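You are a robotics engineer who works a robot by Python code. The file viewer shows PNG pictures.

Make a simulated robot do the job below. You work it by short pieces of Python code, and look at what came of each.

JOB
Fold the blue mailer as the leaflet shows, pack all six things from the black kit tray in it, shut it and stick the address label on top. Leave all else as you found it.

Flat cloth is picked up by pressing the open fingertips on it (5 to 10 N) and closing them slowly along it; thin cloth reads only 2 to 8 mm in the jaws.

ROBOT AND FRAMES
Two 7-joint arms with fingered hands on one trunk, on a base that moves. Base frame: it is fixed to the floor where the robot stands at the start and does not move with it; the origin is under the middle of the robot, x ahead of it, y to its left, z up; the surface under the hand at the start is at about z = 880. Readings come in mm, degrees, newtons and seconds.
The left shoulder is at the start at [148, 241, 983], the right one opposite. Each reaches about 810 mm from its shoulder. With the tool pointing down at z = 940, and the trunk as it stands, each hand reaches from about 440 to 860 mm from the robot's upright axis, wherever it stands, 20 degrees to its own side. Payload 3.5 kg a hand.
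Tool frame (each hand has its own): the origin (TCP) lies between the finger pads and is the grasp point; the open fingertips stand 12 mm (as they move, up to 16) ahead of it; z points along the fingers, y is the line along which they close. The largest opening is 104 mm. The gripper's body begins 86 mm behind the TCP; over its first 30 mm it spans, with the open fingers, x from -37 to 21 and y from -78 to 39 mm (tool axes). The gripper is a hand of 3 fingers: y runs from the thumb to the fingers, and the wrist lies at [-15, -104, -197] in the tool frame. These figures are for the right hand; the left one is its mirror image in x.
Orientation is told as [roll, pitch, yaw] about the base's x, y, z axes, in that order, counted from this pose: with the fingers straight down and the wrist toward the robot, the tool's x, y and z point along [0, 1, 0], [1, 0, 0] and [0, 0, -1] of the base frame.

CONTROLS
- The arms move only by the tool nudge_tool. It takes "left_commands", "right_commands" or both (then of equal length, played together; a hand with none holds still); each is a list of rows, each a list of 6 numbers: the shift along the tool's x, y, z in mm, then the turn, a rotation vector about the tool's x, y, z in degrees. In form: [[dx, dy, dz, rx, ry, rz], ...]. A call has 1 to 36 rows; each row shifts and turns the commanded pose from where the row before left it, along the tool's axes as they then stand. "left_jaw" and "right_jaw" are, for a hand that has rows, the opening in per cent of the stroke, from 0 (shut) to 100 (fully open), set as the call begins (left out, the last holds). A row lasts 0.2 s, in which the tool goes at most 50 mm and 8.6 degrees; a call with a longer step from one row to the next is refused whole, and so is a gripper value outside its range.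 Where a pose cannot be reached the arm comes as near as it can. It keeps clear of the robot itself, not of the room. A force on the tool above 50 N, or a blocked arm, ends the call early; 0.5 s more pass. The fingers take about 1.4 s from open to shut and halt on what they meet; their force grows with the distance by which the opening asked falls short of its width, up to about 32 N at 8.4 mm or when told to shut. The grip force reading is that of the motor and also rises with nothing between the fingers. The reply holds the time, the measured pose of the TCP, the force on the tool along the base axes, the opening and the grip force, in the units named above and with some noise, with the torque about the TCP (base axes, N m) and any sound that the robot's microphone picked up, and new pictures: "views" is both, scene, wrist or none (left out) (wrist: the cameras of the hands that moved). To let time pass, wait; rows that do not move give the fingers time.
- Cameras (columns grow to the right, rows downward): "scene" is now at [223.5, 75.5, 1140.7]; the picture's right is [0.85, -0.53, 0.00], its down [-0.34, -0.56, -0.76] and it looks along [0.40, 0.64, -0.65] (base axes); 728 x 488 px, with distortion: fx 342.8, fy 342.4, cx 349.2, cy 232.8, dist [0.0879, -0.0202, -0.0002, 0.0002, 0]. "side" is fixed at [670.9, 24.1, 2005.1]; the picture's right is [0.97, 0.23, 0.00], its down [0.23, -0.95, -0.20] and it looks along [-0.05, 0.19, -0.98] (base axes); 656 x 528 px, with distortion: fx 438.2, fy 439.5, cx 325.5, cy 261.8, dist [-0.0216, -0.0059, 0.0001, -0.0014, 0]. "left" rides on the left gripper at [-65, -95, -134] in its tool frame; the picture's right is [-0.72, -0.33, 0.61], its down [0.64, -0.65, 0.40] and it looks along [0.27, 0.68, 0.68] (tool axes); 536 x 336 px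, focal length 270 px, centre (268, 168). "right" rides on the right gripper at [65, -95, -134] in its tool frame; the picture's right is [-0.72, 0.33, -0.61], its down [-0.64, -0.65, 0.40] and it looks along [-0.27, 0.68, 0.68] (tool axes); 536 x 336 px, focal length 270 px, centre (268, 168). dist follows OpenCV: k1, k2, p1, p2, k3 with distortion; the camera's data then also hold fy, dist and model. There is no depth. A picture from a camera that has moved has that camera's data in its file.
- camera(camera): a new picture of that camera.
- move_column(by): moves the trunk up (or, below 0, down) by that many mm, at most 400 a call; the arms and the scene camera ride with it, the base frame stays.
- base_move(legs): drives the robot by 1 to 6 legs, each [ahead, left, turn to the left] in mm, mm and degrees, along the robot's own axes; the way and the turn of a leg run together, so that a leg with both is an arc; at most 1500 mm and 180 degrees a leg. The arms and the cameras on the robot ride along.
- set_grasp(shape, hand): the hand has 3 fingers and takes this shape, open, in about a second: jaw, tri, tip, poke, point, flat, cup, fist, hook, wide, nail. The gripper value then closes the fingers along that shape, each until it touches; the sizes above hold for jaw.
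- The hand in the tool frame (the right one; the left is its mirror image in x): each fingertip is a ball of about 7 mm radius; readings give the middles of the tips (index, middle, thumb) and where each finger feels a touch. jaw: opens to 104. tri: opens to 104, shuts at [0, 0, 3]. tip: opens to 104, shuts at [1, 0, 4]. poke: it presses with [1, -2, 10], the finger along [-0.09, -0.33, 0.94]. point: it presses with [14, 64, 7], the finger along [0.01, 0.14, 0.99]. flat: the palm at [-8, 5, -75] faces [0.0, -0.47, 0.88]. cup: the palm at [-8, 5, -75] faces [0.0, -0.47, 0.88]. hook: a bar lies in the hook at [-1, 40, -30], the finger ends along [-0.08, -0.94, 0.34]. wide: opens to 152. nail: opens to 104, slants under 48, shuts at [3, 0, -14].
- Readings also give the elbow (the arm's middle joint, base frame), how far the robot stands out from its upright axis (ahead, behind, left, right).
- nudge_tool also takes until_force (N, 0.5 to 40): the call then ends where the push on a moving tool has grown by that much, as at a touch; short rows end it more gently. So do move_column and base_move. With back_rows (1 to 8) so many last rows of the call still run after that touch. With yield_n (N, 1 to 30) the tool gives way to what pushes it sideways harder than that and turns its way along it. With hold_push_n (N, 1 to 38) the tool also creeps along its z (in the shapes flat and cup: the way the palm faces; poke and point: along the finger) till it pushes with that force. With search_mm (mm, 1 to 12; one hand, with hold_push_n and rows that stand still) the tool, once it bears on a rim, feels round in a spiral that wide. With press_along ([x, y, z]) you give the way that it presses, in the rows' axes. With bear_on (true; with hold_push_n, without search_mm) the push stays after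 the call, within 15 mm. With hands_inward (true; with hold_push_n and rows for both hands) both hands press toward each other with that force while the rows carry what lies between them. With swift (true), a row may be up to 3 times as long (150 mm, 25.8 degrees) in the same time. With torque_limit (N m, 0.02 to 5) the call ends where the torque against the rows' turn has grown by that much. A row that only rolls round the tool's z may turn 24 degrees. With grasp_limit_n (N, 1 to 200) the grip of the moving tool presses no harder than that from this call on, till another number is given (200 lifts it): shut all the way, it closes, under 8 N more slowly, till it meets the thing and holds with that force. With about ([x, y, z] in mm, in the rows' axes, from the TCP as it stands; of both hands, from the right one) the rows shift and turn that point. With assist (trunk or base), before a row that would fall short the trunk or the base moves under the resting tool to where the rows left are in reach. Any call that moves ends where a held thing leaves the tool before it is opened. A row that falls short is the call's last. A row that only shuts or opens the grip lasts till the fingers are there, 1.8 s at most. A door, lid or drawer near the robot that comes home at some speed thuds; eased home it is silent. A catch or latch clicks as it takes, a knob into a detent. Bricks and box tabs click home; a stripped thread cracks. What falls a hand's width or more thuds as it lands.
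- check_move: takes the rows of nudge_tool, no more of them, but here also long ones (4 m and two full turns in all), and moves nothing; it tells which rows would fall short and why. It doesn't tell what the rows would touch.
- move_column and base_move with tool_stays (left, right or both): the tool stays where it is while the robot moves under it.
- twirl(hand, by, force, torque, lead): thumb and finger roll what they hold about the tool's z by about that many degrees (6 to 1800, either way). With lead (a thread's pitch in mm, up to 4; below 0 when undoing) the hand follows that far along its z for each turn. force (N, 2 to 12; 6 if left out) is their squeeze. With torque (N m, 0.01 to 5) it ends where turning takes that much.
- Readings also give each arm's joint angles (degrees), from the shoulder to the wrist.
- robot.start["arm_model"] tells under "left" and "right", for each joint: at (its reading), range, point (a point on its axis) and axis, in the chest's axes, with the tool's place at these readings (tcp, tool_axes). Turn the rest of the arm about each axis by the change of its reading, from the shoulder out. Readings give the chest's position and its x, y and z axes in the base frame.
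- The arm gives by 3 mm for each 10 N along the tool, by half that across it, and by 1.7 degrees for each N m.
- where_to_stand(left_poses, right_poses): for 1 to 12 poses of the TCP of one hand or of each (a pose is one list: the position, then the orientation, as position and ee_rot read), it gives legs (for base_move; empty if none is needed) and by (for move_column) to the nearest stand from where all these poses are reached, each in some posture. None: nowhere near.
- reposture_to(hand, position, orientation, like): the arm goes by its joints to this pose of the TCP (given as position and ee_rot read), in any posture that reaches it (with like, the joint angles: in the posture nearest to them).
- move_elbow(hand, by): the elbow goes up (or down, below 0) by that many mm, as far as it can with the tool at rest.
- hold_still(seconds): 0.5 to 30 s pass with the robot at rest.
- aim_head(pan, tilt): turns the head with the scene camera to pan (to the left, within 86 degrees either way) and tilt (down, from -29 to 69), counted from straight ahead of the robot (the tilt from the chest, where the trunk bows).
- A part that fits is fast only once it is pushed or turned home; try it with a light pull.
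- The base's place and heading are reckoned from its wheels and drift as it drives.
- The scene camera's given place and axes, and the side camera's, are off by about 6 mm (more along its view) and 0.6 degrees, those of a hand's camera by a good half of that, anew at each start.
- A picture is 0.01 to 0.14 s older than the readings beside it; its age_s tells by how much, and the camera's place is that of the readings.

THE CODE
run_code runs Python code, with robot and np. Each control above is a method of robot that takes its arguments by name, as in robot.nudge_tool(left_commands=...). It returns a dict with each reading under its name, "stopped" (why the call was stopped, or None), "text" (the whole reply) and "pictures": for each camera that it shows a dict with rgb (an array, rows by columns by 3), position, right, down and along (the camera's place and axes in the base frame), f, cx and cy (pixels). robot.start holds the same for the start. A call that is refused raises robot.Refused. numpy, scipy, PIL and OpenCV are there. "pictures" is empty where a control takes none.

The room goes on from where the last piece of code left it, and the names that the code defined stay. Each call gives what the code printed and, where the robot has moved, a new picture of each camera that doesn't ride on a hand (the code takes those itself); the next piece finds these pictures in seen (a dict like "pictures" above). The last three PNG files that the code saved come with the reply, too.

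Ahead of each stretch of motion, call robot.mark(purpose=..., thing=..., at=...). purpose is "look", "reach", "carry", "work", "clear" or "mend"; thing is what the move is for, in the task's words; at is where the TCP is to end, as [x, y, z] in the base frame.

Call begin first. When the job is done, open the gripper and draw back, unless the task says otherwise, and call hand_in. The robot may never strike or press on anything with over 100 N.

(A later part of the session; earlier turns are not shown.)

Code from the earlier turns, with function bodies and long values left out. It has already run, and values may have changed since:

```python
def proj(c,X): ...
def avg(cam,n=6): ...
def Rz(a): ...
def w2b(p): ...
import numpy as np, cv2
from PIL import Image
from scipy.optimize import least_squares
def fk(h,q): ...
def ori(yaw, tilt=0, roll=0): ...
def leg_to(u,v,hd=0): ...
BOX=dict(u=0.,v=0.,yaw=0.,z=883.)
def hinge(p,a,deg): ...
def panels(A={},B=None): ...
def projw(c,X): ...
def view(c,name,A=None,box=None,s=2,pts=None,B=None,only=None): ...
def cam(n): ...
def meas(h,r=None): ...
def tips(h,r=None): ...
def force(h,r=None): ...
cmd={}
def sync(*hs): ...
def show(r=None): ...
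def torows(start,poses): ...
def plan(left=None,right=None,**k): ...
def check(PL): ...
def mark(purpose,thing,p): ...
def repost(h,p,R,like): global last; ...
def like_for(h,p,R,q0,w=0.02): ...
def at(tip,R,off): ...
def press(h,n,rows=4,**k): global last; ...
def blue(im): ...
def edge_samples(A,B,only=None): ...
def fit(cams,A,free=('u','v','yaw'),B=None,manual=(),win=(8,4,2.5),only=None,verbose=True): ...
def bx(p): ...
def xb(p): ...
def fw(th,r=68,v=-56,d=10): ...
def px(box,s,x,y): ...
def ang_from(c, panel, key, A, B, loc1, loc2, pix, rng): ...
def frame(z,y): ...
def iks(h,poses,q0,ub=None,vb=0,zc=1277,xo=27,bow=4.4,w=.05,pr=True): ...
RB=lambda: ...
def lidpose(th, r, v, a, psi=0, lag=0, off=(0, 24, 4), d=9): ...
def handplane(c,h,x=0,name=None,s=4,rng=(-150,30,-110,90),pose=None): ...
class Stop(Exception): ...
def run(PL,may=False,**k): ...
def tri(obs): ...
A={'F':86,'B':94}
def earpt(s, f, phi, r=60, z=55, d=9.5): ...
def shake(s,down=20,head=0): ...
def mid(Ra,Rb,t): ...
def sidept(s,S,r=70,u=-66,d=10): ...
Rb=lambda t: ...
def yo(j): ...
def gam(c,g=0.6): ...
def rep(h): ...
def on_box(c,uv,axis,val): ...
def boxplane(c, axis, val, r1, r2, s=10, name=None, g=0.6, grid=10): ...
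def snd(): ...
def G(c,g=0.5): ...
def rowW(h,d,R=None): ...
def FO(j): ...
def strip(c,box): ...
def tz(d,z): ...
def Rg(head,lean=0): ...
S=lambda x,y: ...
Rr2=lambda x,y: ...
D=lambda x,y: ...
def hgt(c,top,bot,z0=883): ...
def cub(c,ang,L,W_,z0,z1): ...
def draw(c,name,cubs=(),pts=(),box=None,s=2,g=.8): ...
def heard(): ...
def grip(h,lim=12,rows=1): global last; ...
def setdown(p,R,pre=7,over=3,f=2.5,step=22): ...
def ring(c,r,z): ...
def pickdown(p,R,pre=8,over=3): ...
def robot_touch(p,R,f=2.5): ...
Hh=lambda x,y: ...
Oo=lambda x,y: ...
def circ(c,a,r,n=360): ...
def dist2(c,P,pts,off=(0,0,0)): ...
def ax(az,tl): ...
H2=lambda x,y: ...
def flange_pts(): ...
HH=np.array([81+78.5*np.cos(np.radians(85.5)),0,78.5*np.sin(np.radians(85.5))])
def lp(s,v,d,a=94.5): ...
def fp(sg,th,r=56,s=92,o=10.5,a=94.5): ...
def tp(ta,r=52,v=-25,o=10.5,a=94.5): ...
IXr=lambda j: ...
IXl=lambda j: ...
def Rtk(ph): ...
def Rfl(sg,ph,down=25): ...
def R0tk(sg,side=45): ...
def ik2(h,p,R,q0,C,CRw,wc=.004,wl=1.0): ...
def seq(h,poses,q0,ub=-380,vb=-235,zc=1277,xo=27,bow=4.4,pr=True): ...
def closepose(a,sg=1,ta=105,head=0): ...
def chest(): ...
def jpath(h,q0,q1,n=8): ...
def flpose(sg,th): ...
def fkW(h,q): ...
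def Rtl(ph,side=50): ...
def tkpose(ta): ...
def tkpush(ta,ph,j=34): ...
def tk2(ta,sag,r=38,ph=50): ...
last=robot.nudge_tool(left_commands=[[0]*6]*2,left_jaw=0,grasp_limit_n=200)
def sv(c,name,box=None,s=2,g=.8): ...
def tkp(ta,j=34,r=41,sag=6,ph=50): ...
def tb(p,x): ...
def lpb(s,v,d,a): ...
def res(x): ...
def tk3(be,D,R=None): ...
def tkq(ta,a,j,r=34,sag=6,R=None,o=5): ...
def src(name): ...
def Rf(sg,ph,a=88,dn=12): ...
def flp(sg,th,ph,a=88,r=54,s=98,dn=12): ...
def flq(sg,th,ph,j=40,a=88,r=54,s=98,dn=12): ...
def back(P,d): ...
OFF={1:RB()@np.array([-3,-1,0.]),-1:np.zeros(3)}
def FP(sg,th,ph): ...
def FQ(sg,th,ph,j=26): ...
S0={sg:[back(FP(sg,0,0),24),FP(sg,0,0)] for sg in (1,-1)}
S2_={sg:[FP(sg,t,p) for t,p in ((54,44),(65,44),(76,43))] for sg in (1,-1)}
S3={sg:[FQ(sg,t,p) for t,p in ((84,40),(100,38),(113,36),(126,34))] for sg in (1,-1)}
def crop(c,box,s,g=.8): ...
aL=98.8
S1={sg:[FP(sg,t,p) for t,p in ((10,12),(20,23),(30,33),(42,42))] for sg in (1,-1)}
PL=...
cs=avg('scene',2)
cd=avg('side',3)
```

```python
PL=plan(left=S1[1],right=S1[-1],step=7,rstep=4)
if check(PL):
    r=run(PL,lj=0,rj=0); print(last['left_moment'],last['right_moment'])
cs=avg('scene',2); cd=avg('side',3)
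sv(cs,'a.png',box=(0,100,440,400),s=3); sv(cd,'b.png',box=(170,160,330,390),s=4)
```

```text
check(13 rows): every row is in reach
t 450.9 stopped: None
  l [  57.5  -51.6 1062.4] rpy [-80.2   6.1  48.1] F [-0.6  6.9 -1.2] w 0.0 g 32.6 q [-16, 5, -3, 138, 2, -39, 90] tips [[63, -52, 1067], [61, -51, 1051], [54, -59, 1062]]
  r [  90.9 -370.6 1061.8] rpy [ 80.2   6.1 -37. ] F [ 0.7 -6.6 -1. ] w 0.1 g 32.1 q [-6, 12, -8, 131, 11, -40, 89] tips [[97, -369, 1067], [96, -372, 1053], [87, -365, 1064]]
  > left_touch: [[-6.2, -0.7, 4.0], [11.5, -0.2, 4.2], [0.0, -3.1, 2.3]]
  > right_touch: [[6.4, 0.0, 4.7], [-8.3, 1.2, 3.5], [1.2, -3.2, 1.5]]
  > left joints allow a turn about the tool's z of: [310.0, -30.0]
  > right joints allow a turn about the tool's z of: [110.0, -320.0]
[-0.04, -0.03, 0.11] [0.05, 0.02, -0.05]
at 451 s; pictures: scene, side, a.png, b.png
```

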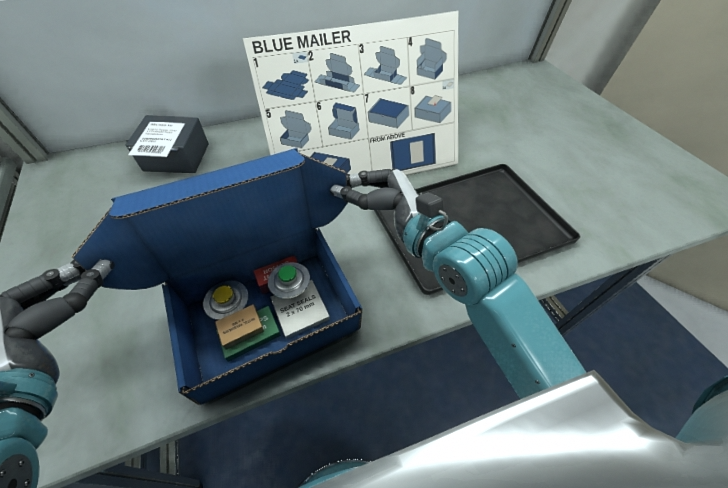

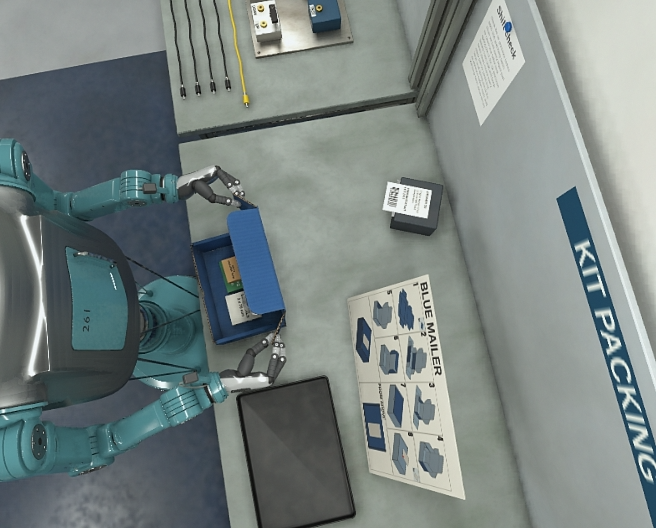

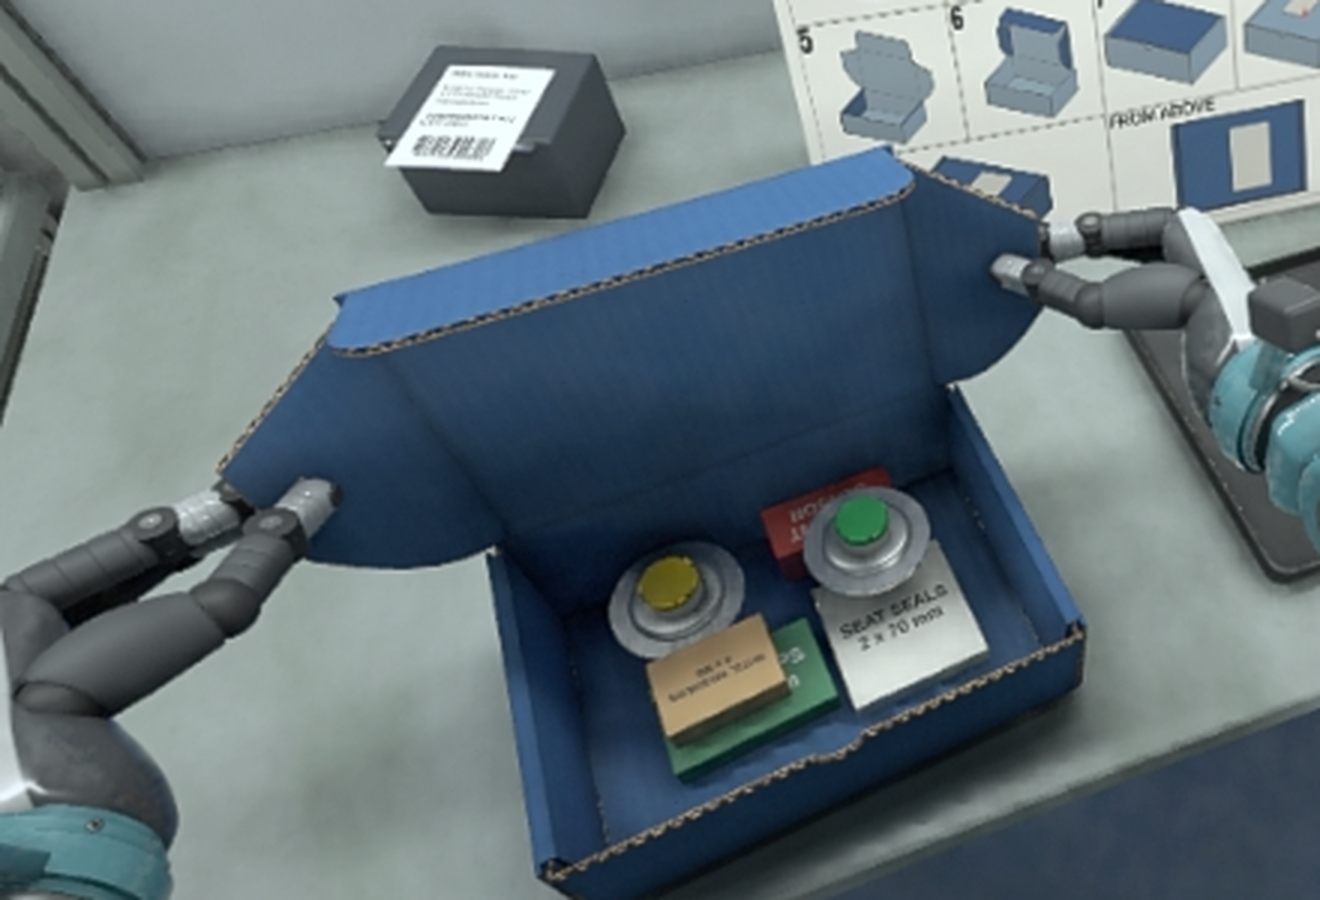

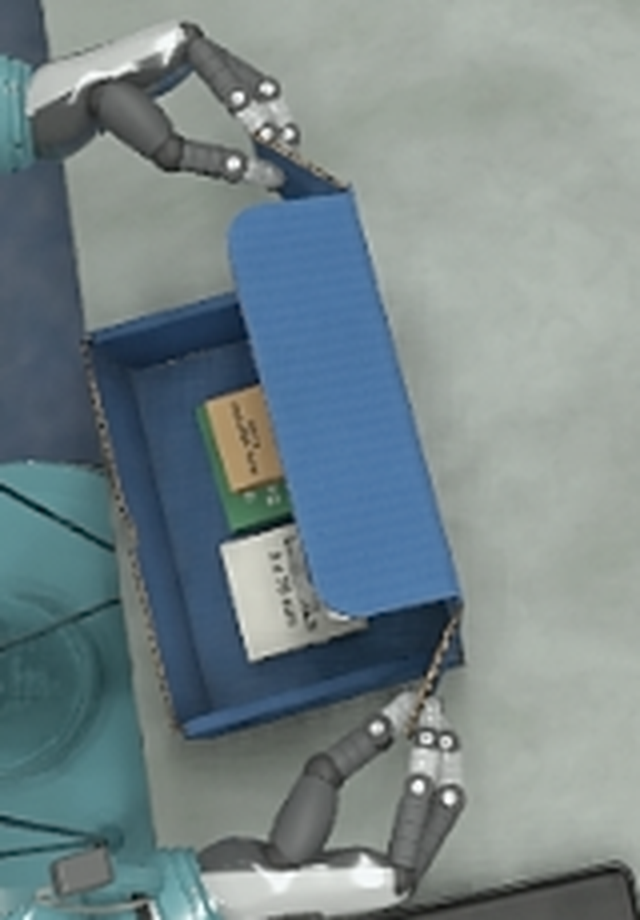

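```python
def inw(P,sg,d): return (P[0]-RB()@np.array([0,sg*d,0.]),P[1])
S2_={sg:[inw(FP(sg,t,p),sg,d) for t,p,d in ((54,44,1),(65,44,2),(77,43,2))] for sg in (1,-1)}
PL=plan(left=S2_[1],right=S2_[-1],step=6,rstep=4)
if check(PL):
    r=run(PL,lj=0,rj=0,grasp_limit_n=11); print(last['left_moment'],last['right_moment'])
cs=avg('scene',2); cd=avg('side',3)
sv(cs,'a.png',box=(0,100,440,400),s=3); sv(cd,'b.png',box=(170,160,330,390),s=4)
```

```text
check(7 rows): every row is in reach
t 452.9 stopped: None
  l [  43.6  -80.5 1064.2] rpy [-79.8   5.9  49.8] F [-0.8 10.  -1.1] w 0.0 g 11.3 q [-18, 6, -13, 140, -15, -40, 104] tips [[51, -81, 1070], [47, -80, 1052], [40, -91, 1067]]
  r [  71.2 -344.4 1065.1] rpy [ 79.9   5.9 -38.9] F [ 1.5 -9.2 -1.7] w 0.1 g 11.4 q [-8, 13, -16, 135, -4, -41, 101] tips [[78, -343, 1071], [76, -346, 1053], [66, -336, 1069]]
  > left_touch: [[-6.3, 0.0, 6.0], [11.3, 2.3, 10.5], [-1.9, -12.1, -9.2]]
  > right_touch: [[6.9, 1.4, 7.1], [-9.3, 4.1, 10.9], [2.1, -11.8, -7.9]]
  > left joints allow a turn about the tool's z of: [290.0, -10.0]
  > right joints allow a turn about the tool's z of: [70.0, -310.0]
[0.16, 0.03, 0.34] [-0.03, -0.02, -0.43]
at 453 s; pictures: scene, side, a.png, b.png
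```

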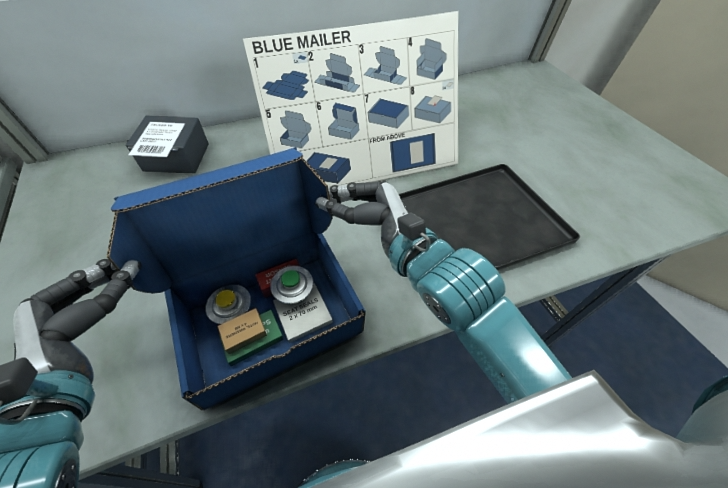

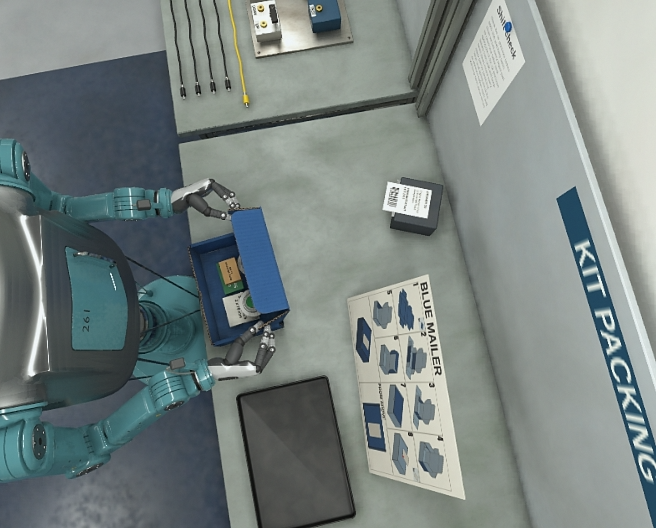

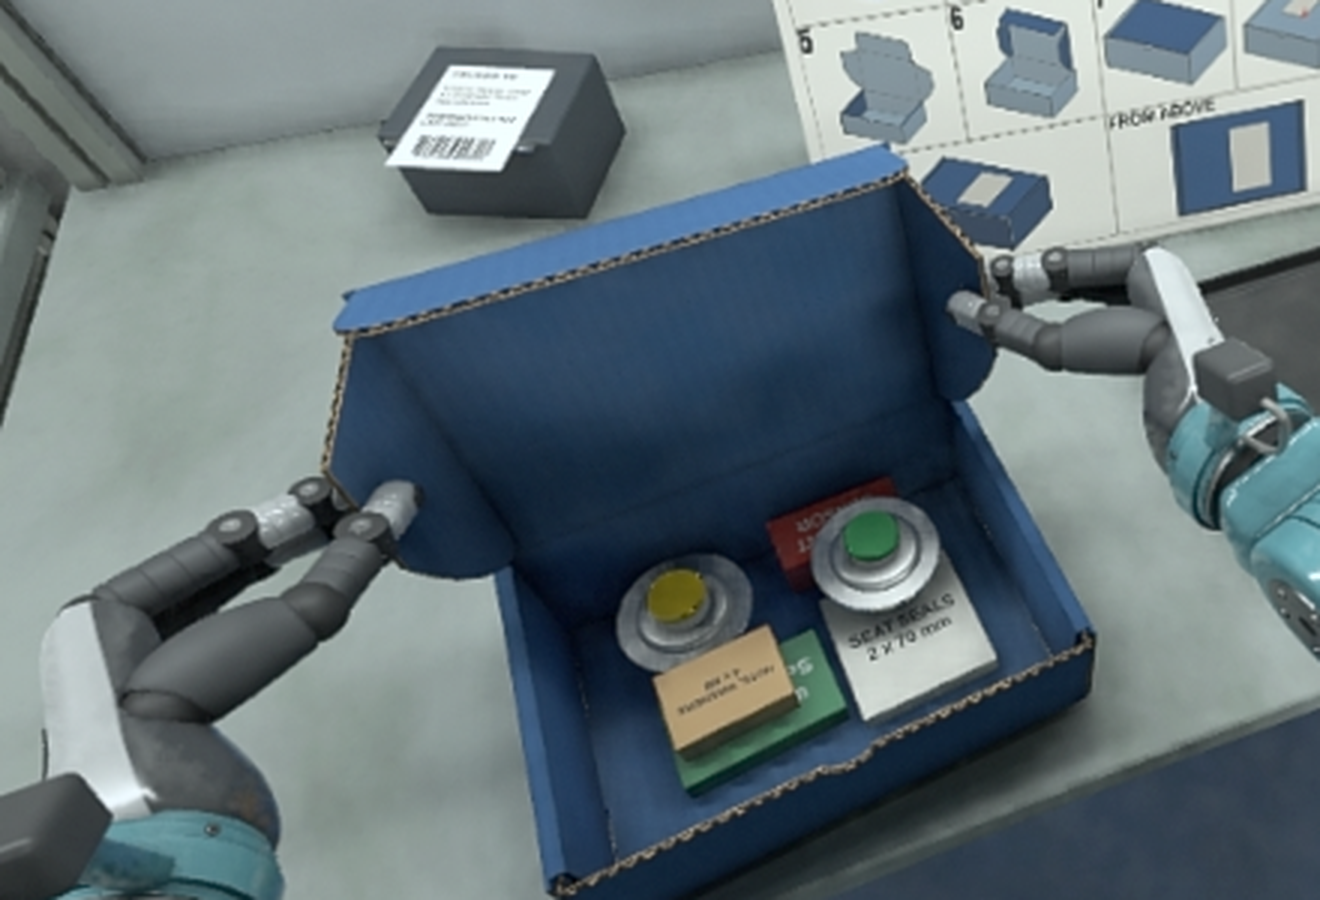

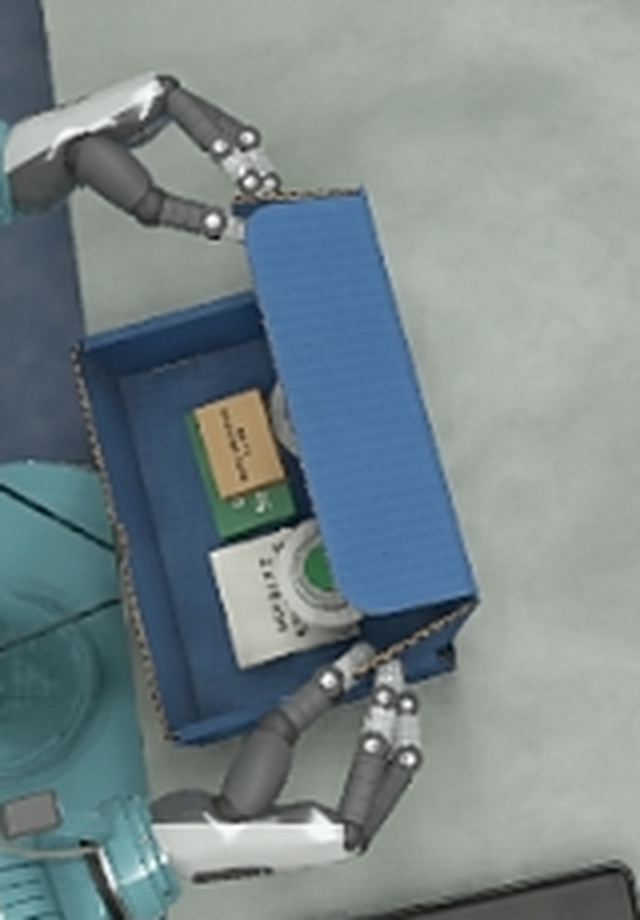

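```python
A2=dict(A); A2.update(lid=-11,tuck=78,dL=68,dR=68); B2=dict(BOX); B2.update(u=0,v=-217)
bs=(0,100,440,400); bd=(170,160,330,390)
man=[(cs,'dL',(287,183),px(bs,3,326,470)),(cs,'dR',(287,-183),px(bs,3,985,262)),(cs,'lid',(318,114),px(bs,3,345,295)),(cs,'lid',(318,-114),px(bs,3,888,144))]
A3,B3=fit([cs],A2,free=('u','v','yaw','lid','dL','dR'),B=B2,manual=man)
view(cs,'a.png',A3,(40,120,400,430),3,B=B3,only=['lid','tuck','dL','dR','F'])
Bsave=dict(BOX); BOX.update({k:float(B3[k]) for k in ('u','v','yaw')}); a_=94.5-A3['lid']
for h,sg in (('left',1),('right',-1)):
    for t in tips(h)[:2]:
        b=xb(t)-HH; t_=np.radians(a_); s_=b@[-np.cos(t_),0,np.sin(t_)]; d_=b@[-np.sin(t_),0,-np.cos(t_)]; w_=sg*b[1]-113
        th=np.radians(A3['dL' if sg>0 else 'dR']); print(h,'s',round(s_),'r',round(w_*np.cos(th)+d_*np.sin(th),1),'o',round(w_*np.sin(th)-d_*np.cos(th),1))
print(BOX,a_)
```

```text
fit {'u': -2.0, 'v': -220.7, 'yaw': 6.3, 'lid': -11.0, 'dL': 75.0, 'dR': 75.0} n [188] med 1.0
  manual res [-0.2 -3.8 -2.1 -4.5  0.1 -0.9 -1.9 -0.3]
left s 102 r 52.8 o 6.6
left s 83 r 52.2 o 8.3
right s 101 r 53.8 o 3.8
right s 84 r 52.2 o 6.8
{'u': -1.9556274292878177, 'v': -220.65569965625556, 'yaw': 6.28155251804646, 'z': 883.5} 105.47970696663715
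at 453 s; pictures: a.png
```

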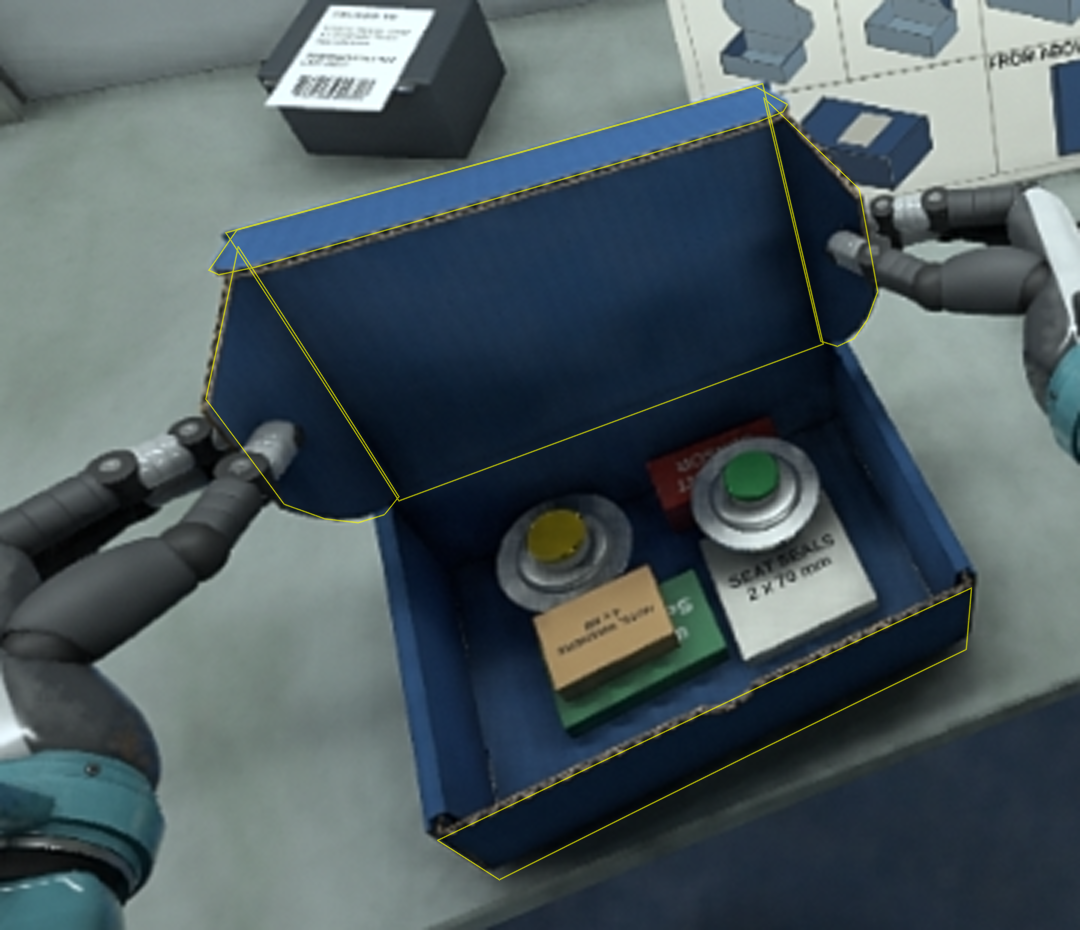

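```python
def FQ2(sg,th,ph,a,j=26,lead=2,o=5.5):
    R=Rf(sg,ph,99,4); tip=fp(sg,th,r=53,s=95,o=o,a=a)-RB()@np.array([0,sg*lead,0.]); return at(tip,R,[sg*2.5,yo(j),4])
S3={sg:[FQ2(sg,t,p,a) for t,p,a in ((82,39,104.5),(98,37,103),(112,35,102),(126,33,101))] for sg in (1,-1)}
for h,sg in (('left',1),('right',-1)): print(xb(cmd[h][0]).round(),[xb(p).round() for p,R in S3[sg]])
PL=plan(left=S3[1],right=S3[-1],step=9,rstep=4,ease=False)
if check(PL):
    mark('work','dust flaps of the lid',S3[-1][-1][0])
    r=run(PL,lj=26,rj=26); print(last['left_moment'],last['right_moment'])
    cs=avg('scene',2); cd=avg('side',3)
    sv(cs,'a.png',box=(0,100,440,400),s=3); sv(cd,'b.png',box=(170,160,330,390),s=4)
```

```text
[ 59. 129. 181.] [array([ 45., 114., 186.]), array([ 40., 100., 186.]), array([ 40.,  88., 185.]), array([ 43.,  76., 184.])]
[  58. -125.  181.] [array([  45., -114.,  186.]), array([  40., -100.,  186.]), array([ 40., -88., 185.]), array([ 43., -76., 184.])]
check(7 rows): every row is in reach
t 454.8 stopped: None
  l [  33.2 -138.3 1067.3] rpy [-80.7   7.5  40. ] F [-0.5  2.   0. ] w 26.0 g 0.0 q [-14, 12, -22, 140, -14, -42, 107] tips [[51, -130, 1070], [50, -128, 1054], [18, -155, 1070]]
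  r [  47.6 -293.  1067. ] rpy [ 81.    7.3 -27. ] F [-0.3 -1.5 -0.1] w 28.1 g 0.1 q [-5, 18, -22, 134, 5, -40, 99] tips [[66, -297, 1070], [66, -301, 1053], [30, -281, 1069]]
  > left_touch: [-, [8.5, 18.4, 12.2], -]
  > right_touch: [-, [-7.3, 19.7, 11.7], -]
  > left joints allow a turn about the tool's z of: [300.0, -20.0]
  > right joints allow a turn about the tool's z of: [110.0, -320.0]
[0.06, 0.0, 0.02] [-0.04, -0.03, 0.0]
at 455 s; pictures: scene, side, a.png, b.png
```

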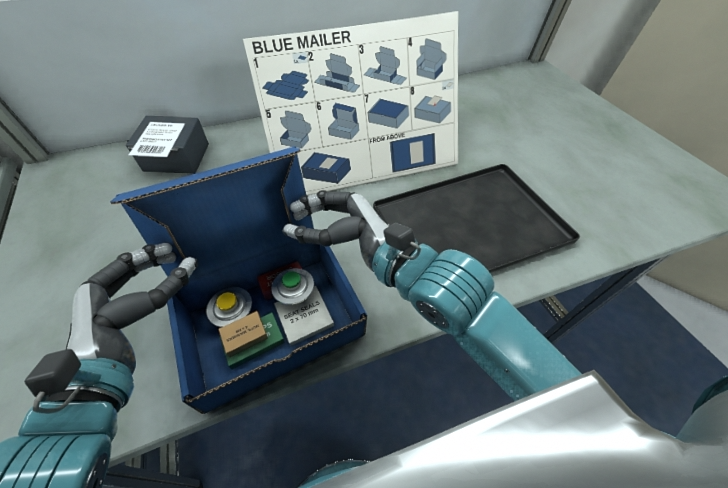

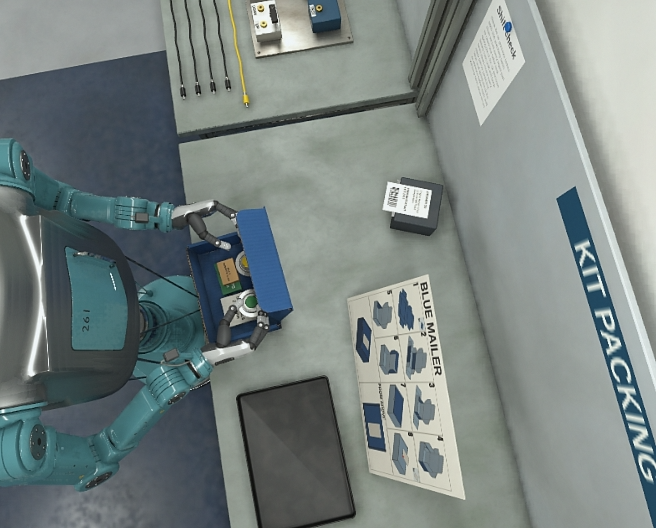

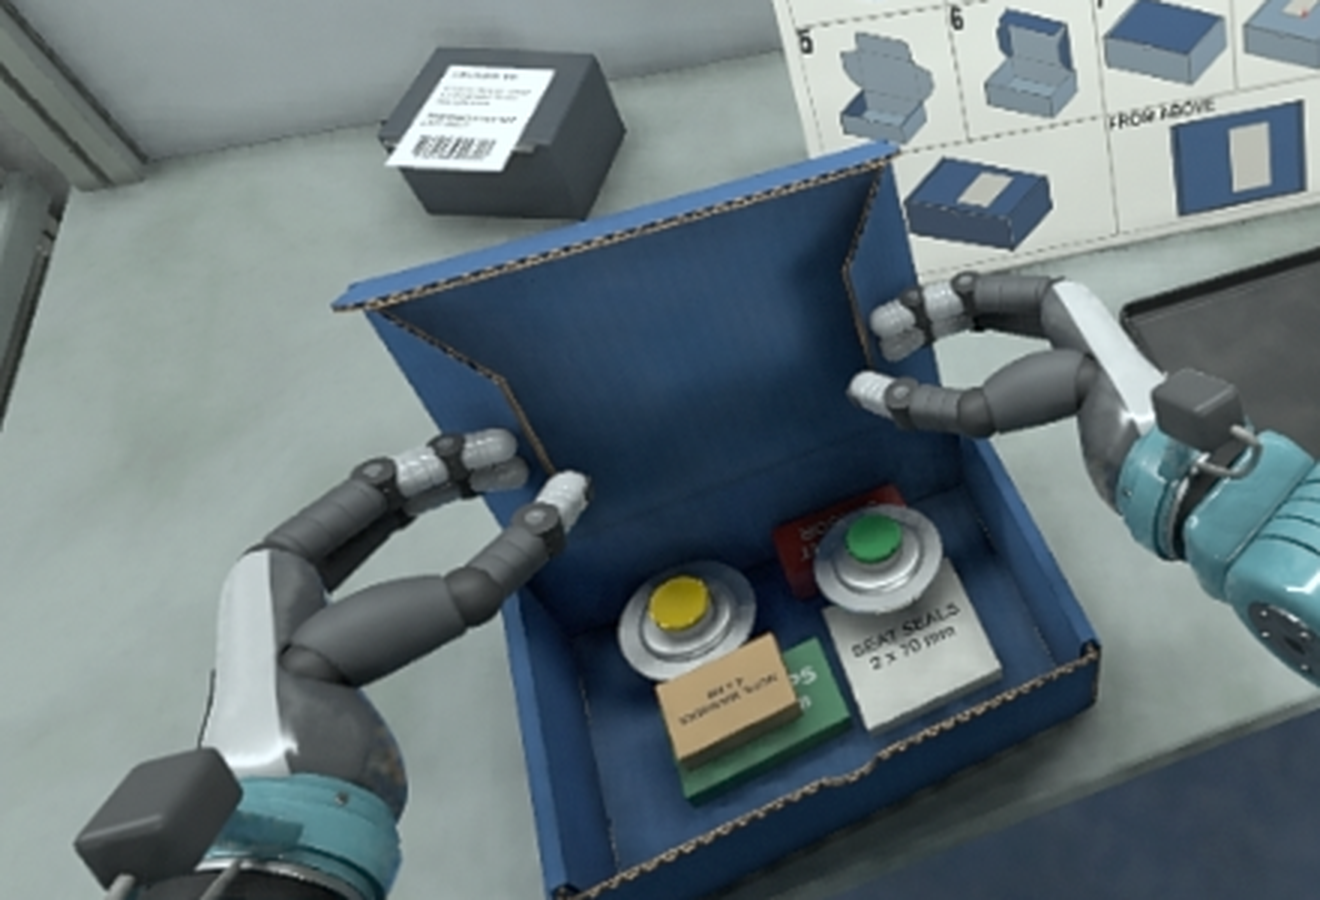

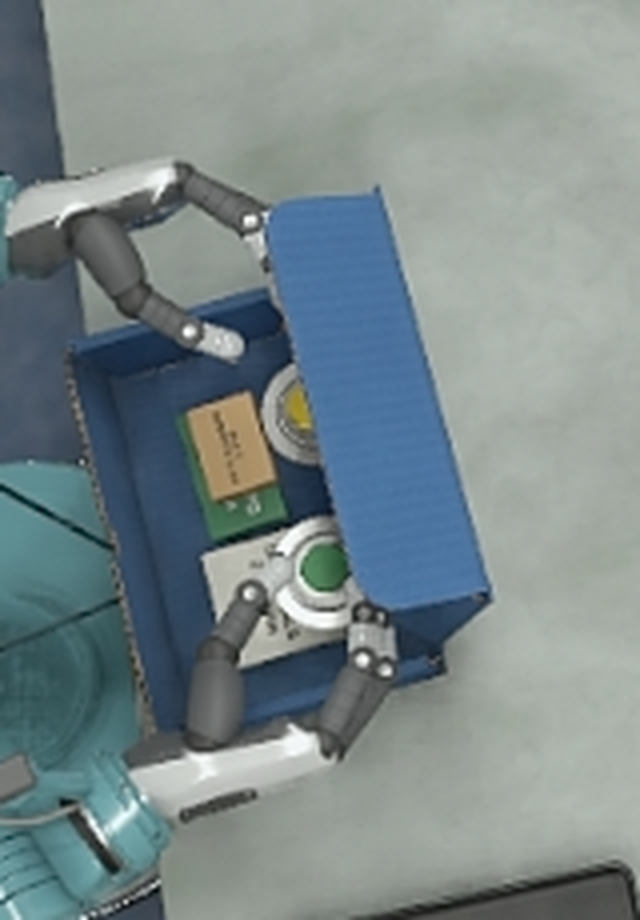

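```python
A2=dict(A); A2.update(lid=-15,tuck=76,dL=120,dR=120); B2=dict(BOX); B2.update(u=-6)
man=[(cs,'dL',(287,183),px(bs,3,500,379)),(cs,'dR',(287,-183),px(bs,3,846,264)),(cs,'lid',(318,114),px(bs,3,350,287)),(cs,'lid',(318,-114),px(bs,3,885,141)),(cs,'tuck',(390,93),px(bs,3,360,305))]
A3,B3=fit([cs],A2,free=('u','v','yaw','lid','dL','dR','tuck'),B=B2,manual=man[:4])
view(cs,'a.png',A3,(40,120,400,430),3,B=B3,only=['lid','tuck','dL','dR','F'])
A4,B4=fit([cd],A3,free=('u','v','yaw','lid'),B=dict(B3,u=B3['u']-9,v=B3['v']-6),only=['lid','tuck','F','B','SL','SR'])
view(cd,'b.png',A4,bd,4,B=B4,only=['lid','tuck','F','SL','SR'])
```

```text
fit {'u': -7.3, 'v': -221.4, 'yaw': 6.1, 'lid': -16.5, 'dL': 124.4, 'dR': 123.8, 'tuck': 77.6} n [192] med 1.14
  manual res [-3.  -1.5  0.1  0.1  0.7 -0.7 -2.3 -0.2]
fit {'u': -0.7, 'v': -227.5, 'yaw': 4.9, 'lid': -10.3} n [96] med 0.19
at 455 s; pictures: a.png, b.png
```

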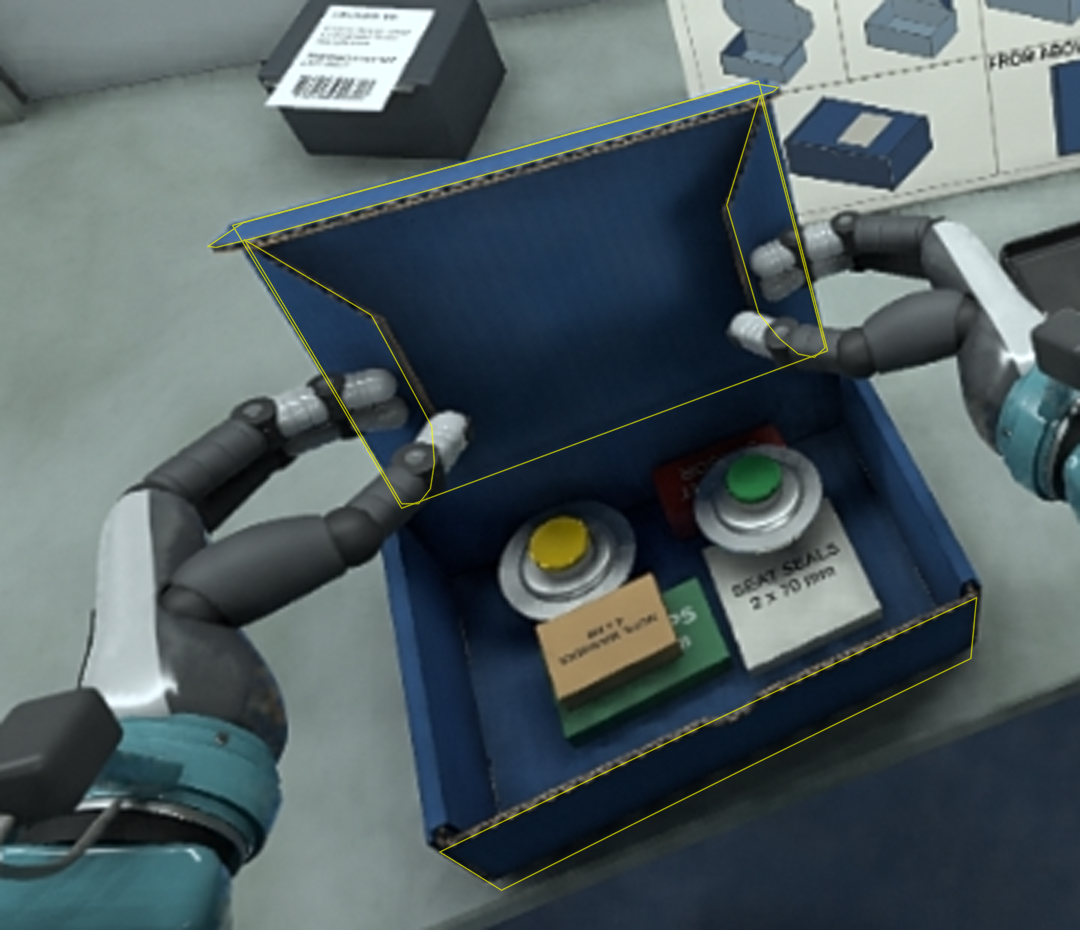

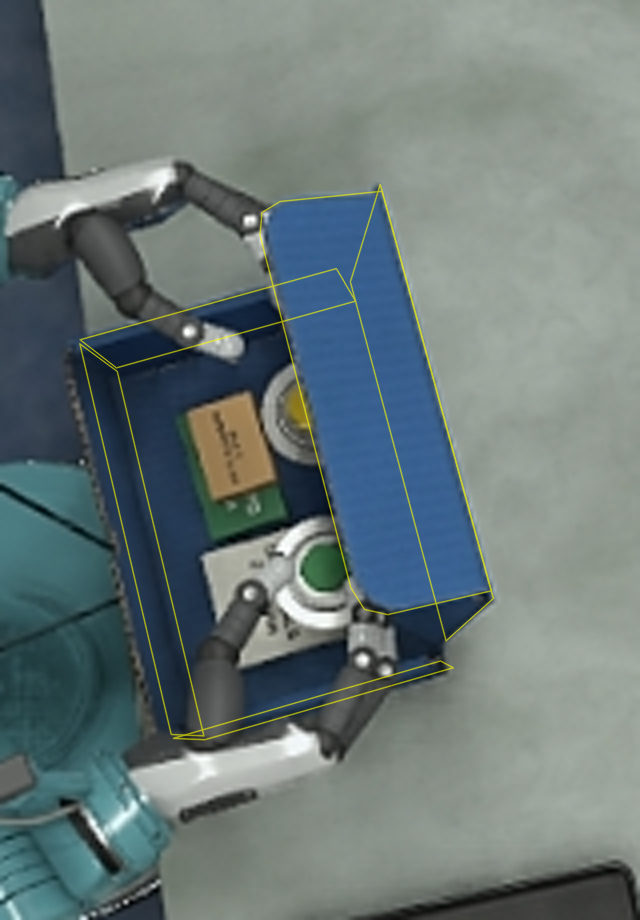

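```python
BOX.update(u=-4.5,v=-220.5,yaw=6.0)
def Rcl(sg,el,dn=20,ph=-8):
    e=np.radians(el); d=np.radians(dn); y=np.array([np.cos(e),0,np.sin(e)]); w=np.array([np.sin(e),0,-np.cos(e)])
    return RB()@Rz(sg*ph)@frame(np.cos(d)*np.array([0,-sg,0])+np.sin(d)*w,y)
def MID(sg,j): return np.array([sg*11.,yo(j),4])
def CL(sg,a,q,el,j,v=80,o=9.5,dn=20,ph=-8):
    return at(lp(158.5-q,sg*v,-o,a),Rcl(sg,el,dn,ph),MID(sg,j))
def lidco(p,a):
    b=xb(p)-HH; t_=np.radians(a); return np.array([b@[-np.cos(t_),0,np.sin(t_)]-158.5,b[1],b@[-np.sin(t_),0,-np.cos(t_)]])
def thumb(P,j): return P[0]+P[1]@np.array([0,-yo(j)-.8,2.5])
def tuckof(P,j,a,off=7.5):
    al,v_,d_=lidco(thumb(P,j),a); rho=np.hypot(al,d_); return round(np.degrees(np.arctan2(d_,al)+np.arcsin(off/rho)),1),round(np.sqrt(rho**2-off**2),1),round(v_)
seqC=[(105,20,-14,100,88),(90,25,-14,100,86),(75,32,-16,100,84),(60,40,-22,100,82),(52,44,-14,65,80),(38,48,8,48,80),(22,48,24,48,80),(15,48,10,48,80),(0,48,-14,48,80)]
for a,q,el,j,v in seqC:
    P=CL(-1,a,q,el,j,v); print(a,'tcp',xb(P[0]).round(),'thumb',xb(thumb(P,j)).round(),'tuck',tuckof(P,j,a),'cam',(P[0]+P[1]@[65,-95,-134]).round(),(CL(1,a,q,el,j,v)[0]+CL(1,a,q,el,j,v)[1]@[-65,-95,-134]).round())
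for h,sg in (('left',1),('right',-1)): _=seq(h,[CL(sg,*s_) for s_ in seqC],[8,46,-12,104,110,-34,30])
```

```text
105 tcp [ 80. -96. 233.] thumb [  22. -101.  246.] tuck (np.float64(99.8), np.float64(108.6), -101) cam [  46. -424. 1243.] [   2.  -11. 1243.]
90 tcp [ 44. -94. 235.] thumb [-13. -99. 248.] tuck (np.float64(86.3), np.float64(102.7), -99) cam [  10. -426. 1245.] [ -33.  -17. 1245.]
75 tcp [ 12. -91. 228.] thumb [-45. -97. 243.] tuck (np.float64(70.6), np.float64(93.5), -97) cam [ -18. -426. 1240.] [ -60.  -23. 1240.]
60 tcp [-12. -89. 216.] thumb [-67. -94. 238.] tuck (np.float64(47.6), np.float64(80.3), -94) cam [ -29. -422. 1234.] [ -70.  -28. 1234.]
52 tcp [-11. -85. 193.] thumb [-51. -88. 202.] tuck (np.float64(60.0), np.float64(41.6), -88) cam [ -46. -423. 1203.] [ -87.  -31. 1203.]
38 tcp [-26. -85. 158.] thumb [-58. -87. 153.] tuck (np.float64(95.7), np.float64(28.8), -87) cam [-102. -434. 1135.] [-144.  -32. 1135.]
22 tcp [-44. -85. 124.] thumb [-74. -87. 109.] tuck (np.float64(95.7), np.float64(28.9), -87) cam [-141. -441. 1066.] [-184.  -33. 1066.]
15 tcp [-49. -85. 120.] thumb [-81. -87. 113.] tuck (np.float64(54.1), np.float64(15.3), -87) cam [-128. -438. 1092.] [-170.  -34. 1092.]
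0 tcp [-50. -84. 104.] thumb [-82. -86. 111.] tuck (np.float64(-59.9), np.float64(36.9), -86) cam [ -85. -426. 1115.] [-125.  -36. 1115.]
[ 26  49 -21 121  79 -51  69] 0.0 elbow [-232  226 1094] wrist [ -17   76 1193]
[ 20  52 -18 130  76 -49  74] 0.0 elbow [-254  237 1096] wrist [ -52   71 1195]
[ 14  53 -15 136  73 -49  79] 0.0 elbow [-275  243 1096] wrist [ -81   65 1191]
[ 11  54 -15 139  73 -51  84] 0.0 elbow [-284  246 1098] wrist [ -96   60 1188]
[  4  51 -15 138  67 -44  75] 0.0 elbow [-307  237 1082] wrist [-106   56 1154]
[ -6  58 -25 135  56 -11  58] 0.0 elbow [-339  253 1102] wrist [-143   55 1080]
[ -5  59 -40 126  44  14  49] 0.0 elbow [-339  255 1104] wrist [-167   54 1013]
[ -9  59 -33 131  50  -1  55] 0.0 elbow [-350  255 1104] wrist [-167   53 1037]
[ -4  58 -31 133  57 -22  72] 0.0 elbow [-334  254 1102] wrist [-145   51 1065]
[ 41  41 -32 108  89 -56  56] 0.0 elbow [-173 -661 1097] wrist [  45 -514 1193]
[ 36  45 -31 117  88 -54  60] 0.0 elbow [-195 -679 1099] wrist [  10 -515 1195]
[ 31  49 -30 123  87 -52  65] 0.0 elbow [-216 -693 1100] wrist [ -20 -516 1191]
[ 30  52 -31 127  86 -53  70] 0.0 elbow [-225 -703 1106] wrist [ -36 -514 1188]
[ 22  50 -29 126  83 -47  60] 0.0 elbow [-247 -696 1087] wrist [ -46 -513 1153]
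[  2  41 -18 125  89 -37  21] 0.0 elbow [-318 -666 1040] wrist [ -82 -519 1080]
[-11  24  -7 118 103 -46 -19] 0.0 elbow [-377 -595 1001] wrist [-107 -523 1013]
[ -9  31 -11 122  92 -43   5] 0.0 elbow [-365 -628 1016] wrist [-107 -522 1037]
[  1  40 -20 123  80 -48  42] 0.0 elbow [-322 -662 1037] wrist [ -85 -516 1065]
at 455 s; pictures: none, as the robot has not moved
```

```python
def solveCL(a,q,ta,r,v=80,sg=-1):
    def f(x):
        P=CL(sg,a,q,x[0],x[1],v); al,v_,d_=lidco(thumb(P,x[1]),a); t=np.radians(ta)
        return [al-(r*np.cos(t)+7.5*np.sin(t)),d_-(r*np.sin(t)-7.5*np.cos(t))]
    return least_squares(f,[60-a,50]).x
for s_ in ((52,44,70,48),(40,46,106,46),(22,46,106,46),(22,52,106,44),(22,56,106,42)):
    el,j=solveCL(*s_); P=CL(-1,s_[0],s_[1],el,j); print(s_,round(el,1),round(j,1),'thumb',xb(thumb(P,j)).round())
seqC=[(105,20,-14,100,88),(90,25,-14,100,86),(75,32,-14,100,84),(60,40,-14,100,82),(52,46,-3,72,80),(40,52,22,53,80),(22,52,40,53,80),(17,52,22,53,80),(0,52,0,53,80)]
for a,q,el,j,v in seqC:
    P=CL(-1,a,q,el,j,v); print(a,'tcp',xb(P[0]).round(),'thumb',xb(thumb(P,j)).round(),'tuck',[float(x) for x in tuckof(P,j,a)],'cam',(CL(1,a,q,el,j,v)[0]+CL(1,a,q,el,j,v)[1]@[-65,-95,-134]).round())
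for h,sg in (('left',1),('right',-1)): _=seq(h,[CL(sg,*s_) for s_ in seqC[3:]],[8,46,-12,104,110,-34,30])
def relW(sg):
    h='left' if sg>0 else 'right'; p,R=cmd[h]
    return [(p+RB()@np.array([-4,sg*45,3.]),Rf(sg,24,99,6)),(p+RB()@np.array([5,sg*80,20.]),Rf(sg,8,100,12)),CL(sg,106,20,-14,100,v=138,o=22)]
PL=plan(left=relW(1)+[CL(1,*s_) for s_ in seqC],right=relW(-1)+[CL(-1,*s_) for s_ in seqC],step=25,rstep=7); check(PL)
```

```text
(52, 44, 70, 48) -7.0 67.6 thumb [-57. -89. 193.]
(40, 46, 106, 46) 22.9 51.5 thumb [-58. -87. 139.]
(22, 46, 106, 46) 40.9 51.4 thumb [-71. -86.  90.]
(22, 52, 106, 44) 35.4 54.0 thumb [-70. -87.  92.]
(22, 56, 106, 42) 31.6 55.7 thumb [-70. -87.  94.]
105 tcp [ 80. -96. 233.] thumb [  22. -101.  246.] tuck [99.8, 108.6, -101.0] cam [   2.  -11. 1243.]
90 tcp [ 44. -94. 235.] thumb [-13. -99. 248.] tuck [86.3, 102.7, -99.0] cam [ -33.  -17. 1245.]
75 tcp [ 11. -92. 226.] thumb [-46. -97. 240.] tuck [73.0, 94.3, -97.0] cam [ -65.  -22. 1236.]
60 tcp [-16. -90. 209.] thumb [-74. -95. 222.] tuck [58.8, 83.4, -95.0] cam [ -92.  -27. 1219.]
52 tcp [-16. -86. 184.] thumb [-61. -90. 186.] tuck [75.7, 54.1, -90.0] cam [-115.  -30. 1180.]
40 tcp [-23. -85. 149.] thumb [-55. -87. 135.] tuck [110.8, 47.4, -87.0] cam [-161.  -30. 1096.]
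22 tcp [-40. -85. 111.] thumb [-67. -86.  88.] tuck [110.7, 47.5, -86.0] cam [-191.  -32. 1016.]
17 tcp [-47. -85. 114.] thumb [-79. -87. 100.] tuck [87.0, 26.4, -87.0] cam [-184.  -33. 1061.]
0 tcp [-52. -85.  97.] thumb [-87. -87.  96.] tuck [-32.9, 25.9, -87.0] cam [-157.  -35. 1087.]
[  2  48  -9 140  68 -50  75] 0.0 elbow [-313  228 1071] wrist [-112   60 1169]
[ -5  48 -12 138  64 -36  61] 0.0 elbow [-340  227 1068] wrist [-125   57 1126]
[ -2  60 -36 129  47   7  53] 0.0 elbow [-329  258 1108] wrist [-146   56 1043]
[  0  56 -48 116  32  30  47] 0.0 elbow [-329  243 1088] wrist [-161   54  968]
[ -4  60 -43 126  47  14  47] 0.0 elbow [-336  256 1106] wrist [-170   54 1008]
[ -7  58 -34 130  52  -7  61] 0.0 elbow [-345  253 1102] wrist [-163   52 1034]
[ 21  49 -24 128  83 -50  62] 0.0 elbow [-250 -695 1084] wrist [ -51 -518 1169]
[ 12  46 -22 127  83 -42  45] 0.0 elbow [-280 -684 1062] wrist [ -64 -517 1126]
[ -5  27  -9 119  99 -44  -8] 0.0 elbow [-348 -609 1004] wrist [ -86 -521 1043]
[-10  15  -3 108 114 -57 -47] 0.0 elbow [-378 -550  985] wrist [-100 -522  968]
[-11  23  -7 117 102 -47 -18] 0.0 elbow [-380 -592 1000] wrist [-109 -523 1008]
[ -7  34 -14 121  87 -44  17] 0.0 elbow [-356 -638 1021] wrist [-103 -521 1034]
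check(31 rows): every row is in reach
at 455 s; pictures: scene, side
```

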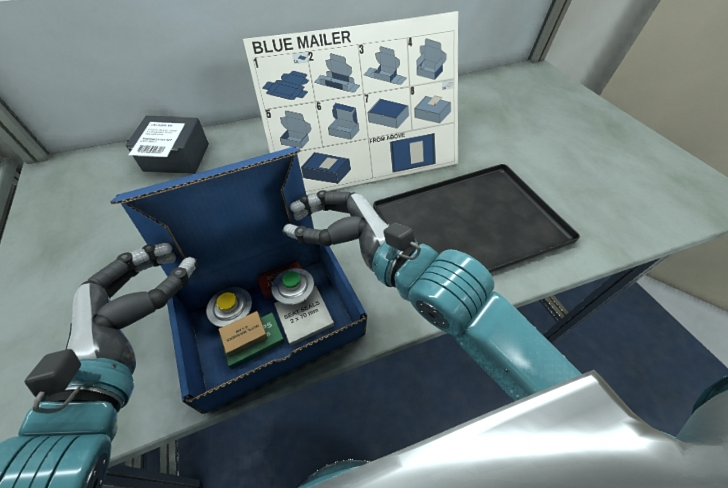

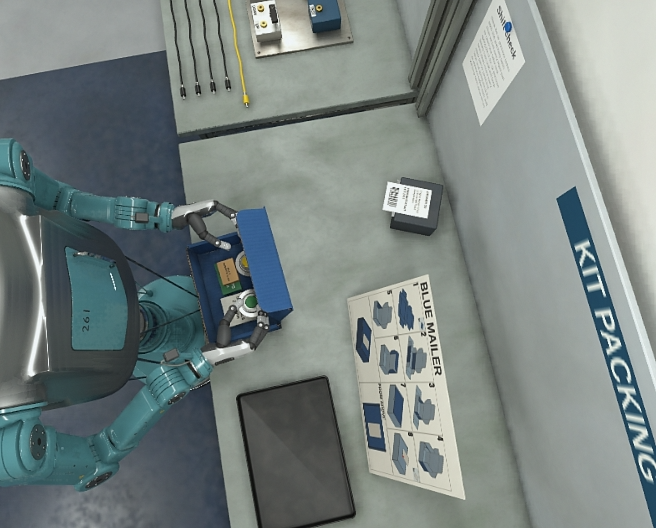

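```python
PL=plan(left=relW(1),right=relW(-1),step=20,rstep=6,blend=14)
if check(PL):
    mark('reach','lid of the mailer',relW(-1)[-1][0])
    r=run(PL,lj=100,rj=100,grasp_limit_n=200)
    cs=avg('scene',3); cd=avg('side',3); cl=avg('left',2); cr=avg('right',2)
    A2=dict(A); A2.update(lid=-11,tuck=77,dL=93,dR=93)
    A3,B3=fit([cs],A2,free=('u','v','yaw','lid'),B=dict(BOX))
    view(cs,'a.png',A3,(40,100,400,430),3,B=B3,only=['lid','tuck','dL','dR','F']); sv(cd,'b.png',box=(170,160,350,390),s=4)
    view(cl,'l.png',A3,None,2,B=B3,only=['lid','tuck','dL','dR','F']); view(cr,'r.png',A3,None,2,B=B3,only=['lid','tuck','dL','dR','F'])
    Image.fromarray(np.vstack([np.array(Image.open('l.png')),np.array(Image.open('r.png'))])).save('c.png'); Image.open('a.png').copy().save('a.png'); Image.open('b.png').copy().save('b.png')
```

```text
check(10 rows): every row is in reach
t 457.6 stopped: None
  l [  73.6  -66.6 1110.6] rpy [-70.2  14.   -2.2] F [0.1 0.2 0.2] w 97.8 g 0.0 q [44, 69, -48, 114, 108, -31, 50] tips [[129, -74, 1101], [127, -69, 1085], [15, -66, 1124]]
  r [ 104.5 -356.4 1112.7] rpy [69.6 14.1 14.1] F [-0.6 -0.1 -0.5] w 96.7 g 0.0 q [50, 53, -47, 100, 110, -47, 41] tips [[159, -337, 1103], [157, -343, 1087], [48, -369, 1126]]
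  > left joints allow a turn about the tool's z of: [140.0, -160.0]
  > right joints allow a turn about the tool's z of: [120.0, -110.0]
fit {'u': -7.7, 'v': -221.7, 'yaw': 5.8, 'lid': -7.3} n [184] med 1.01
at 465 s; pictures: scene, side, c.png, a.png, b.png
```

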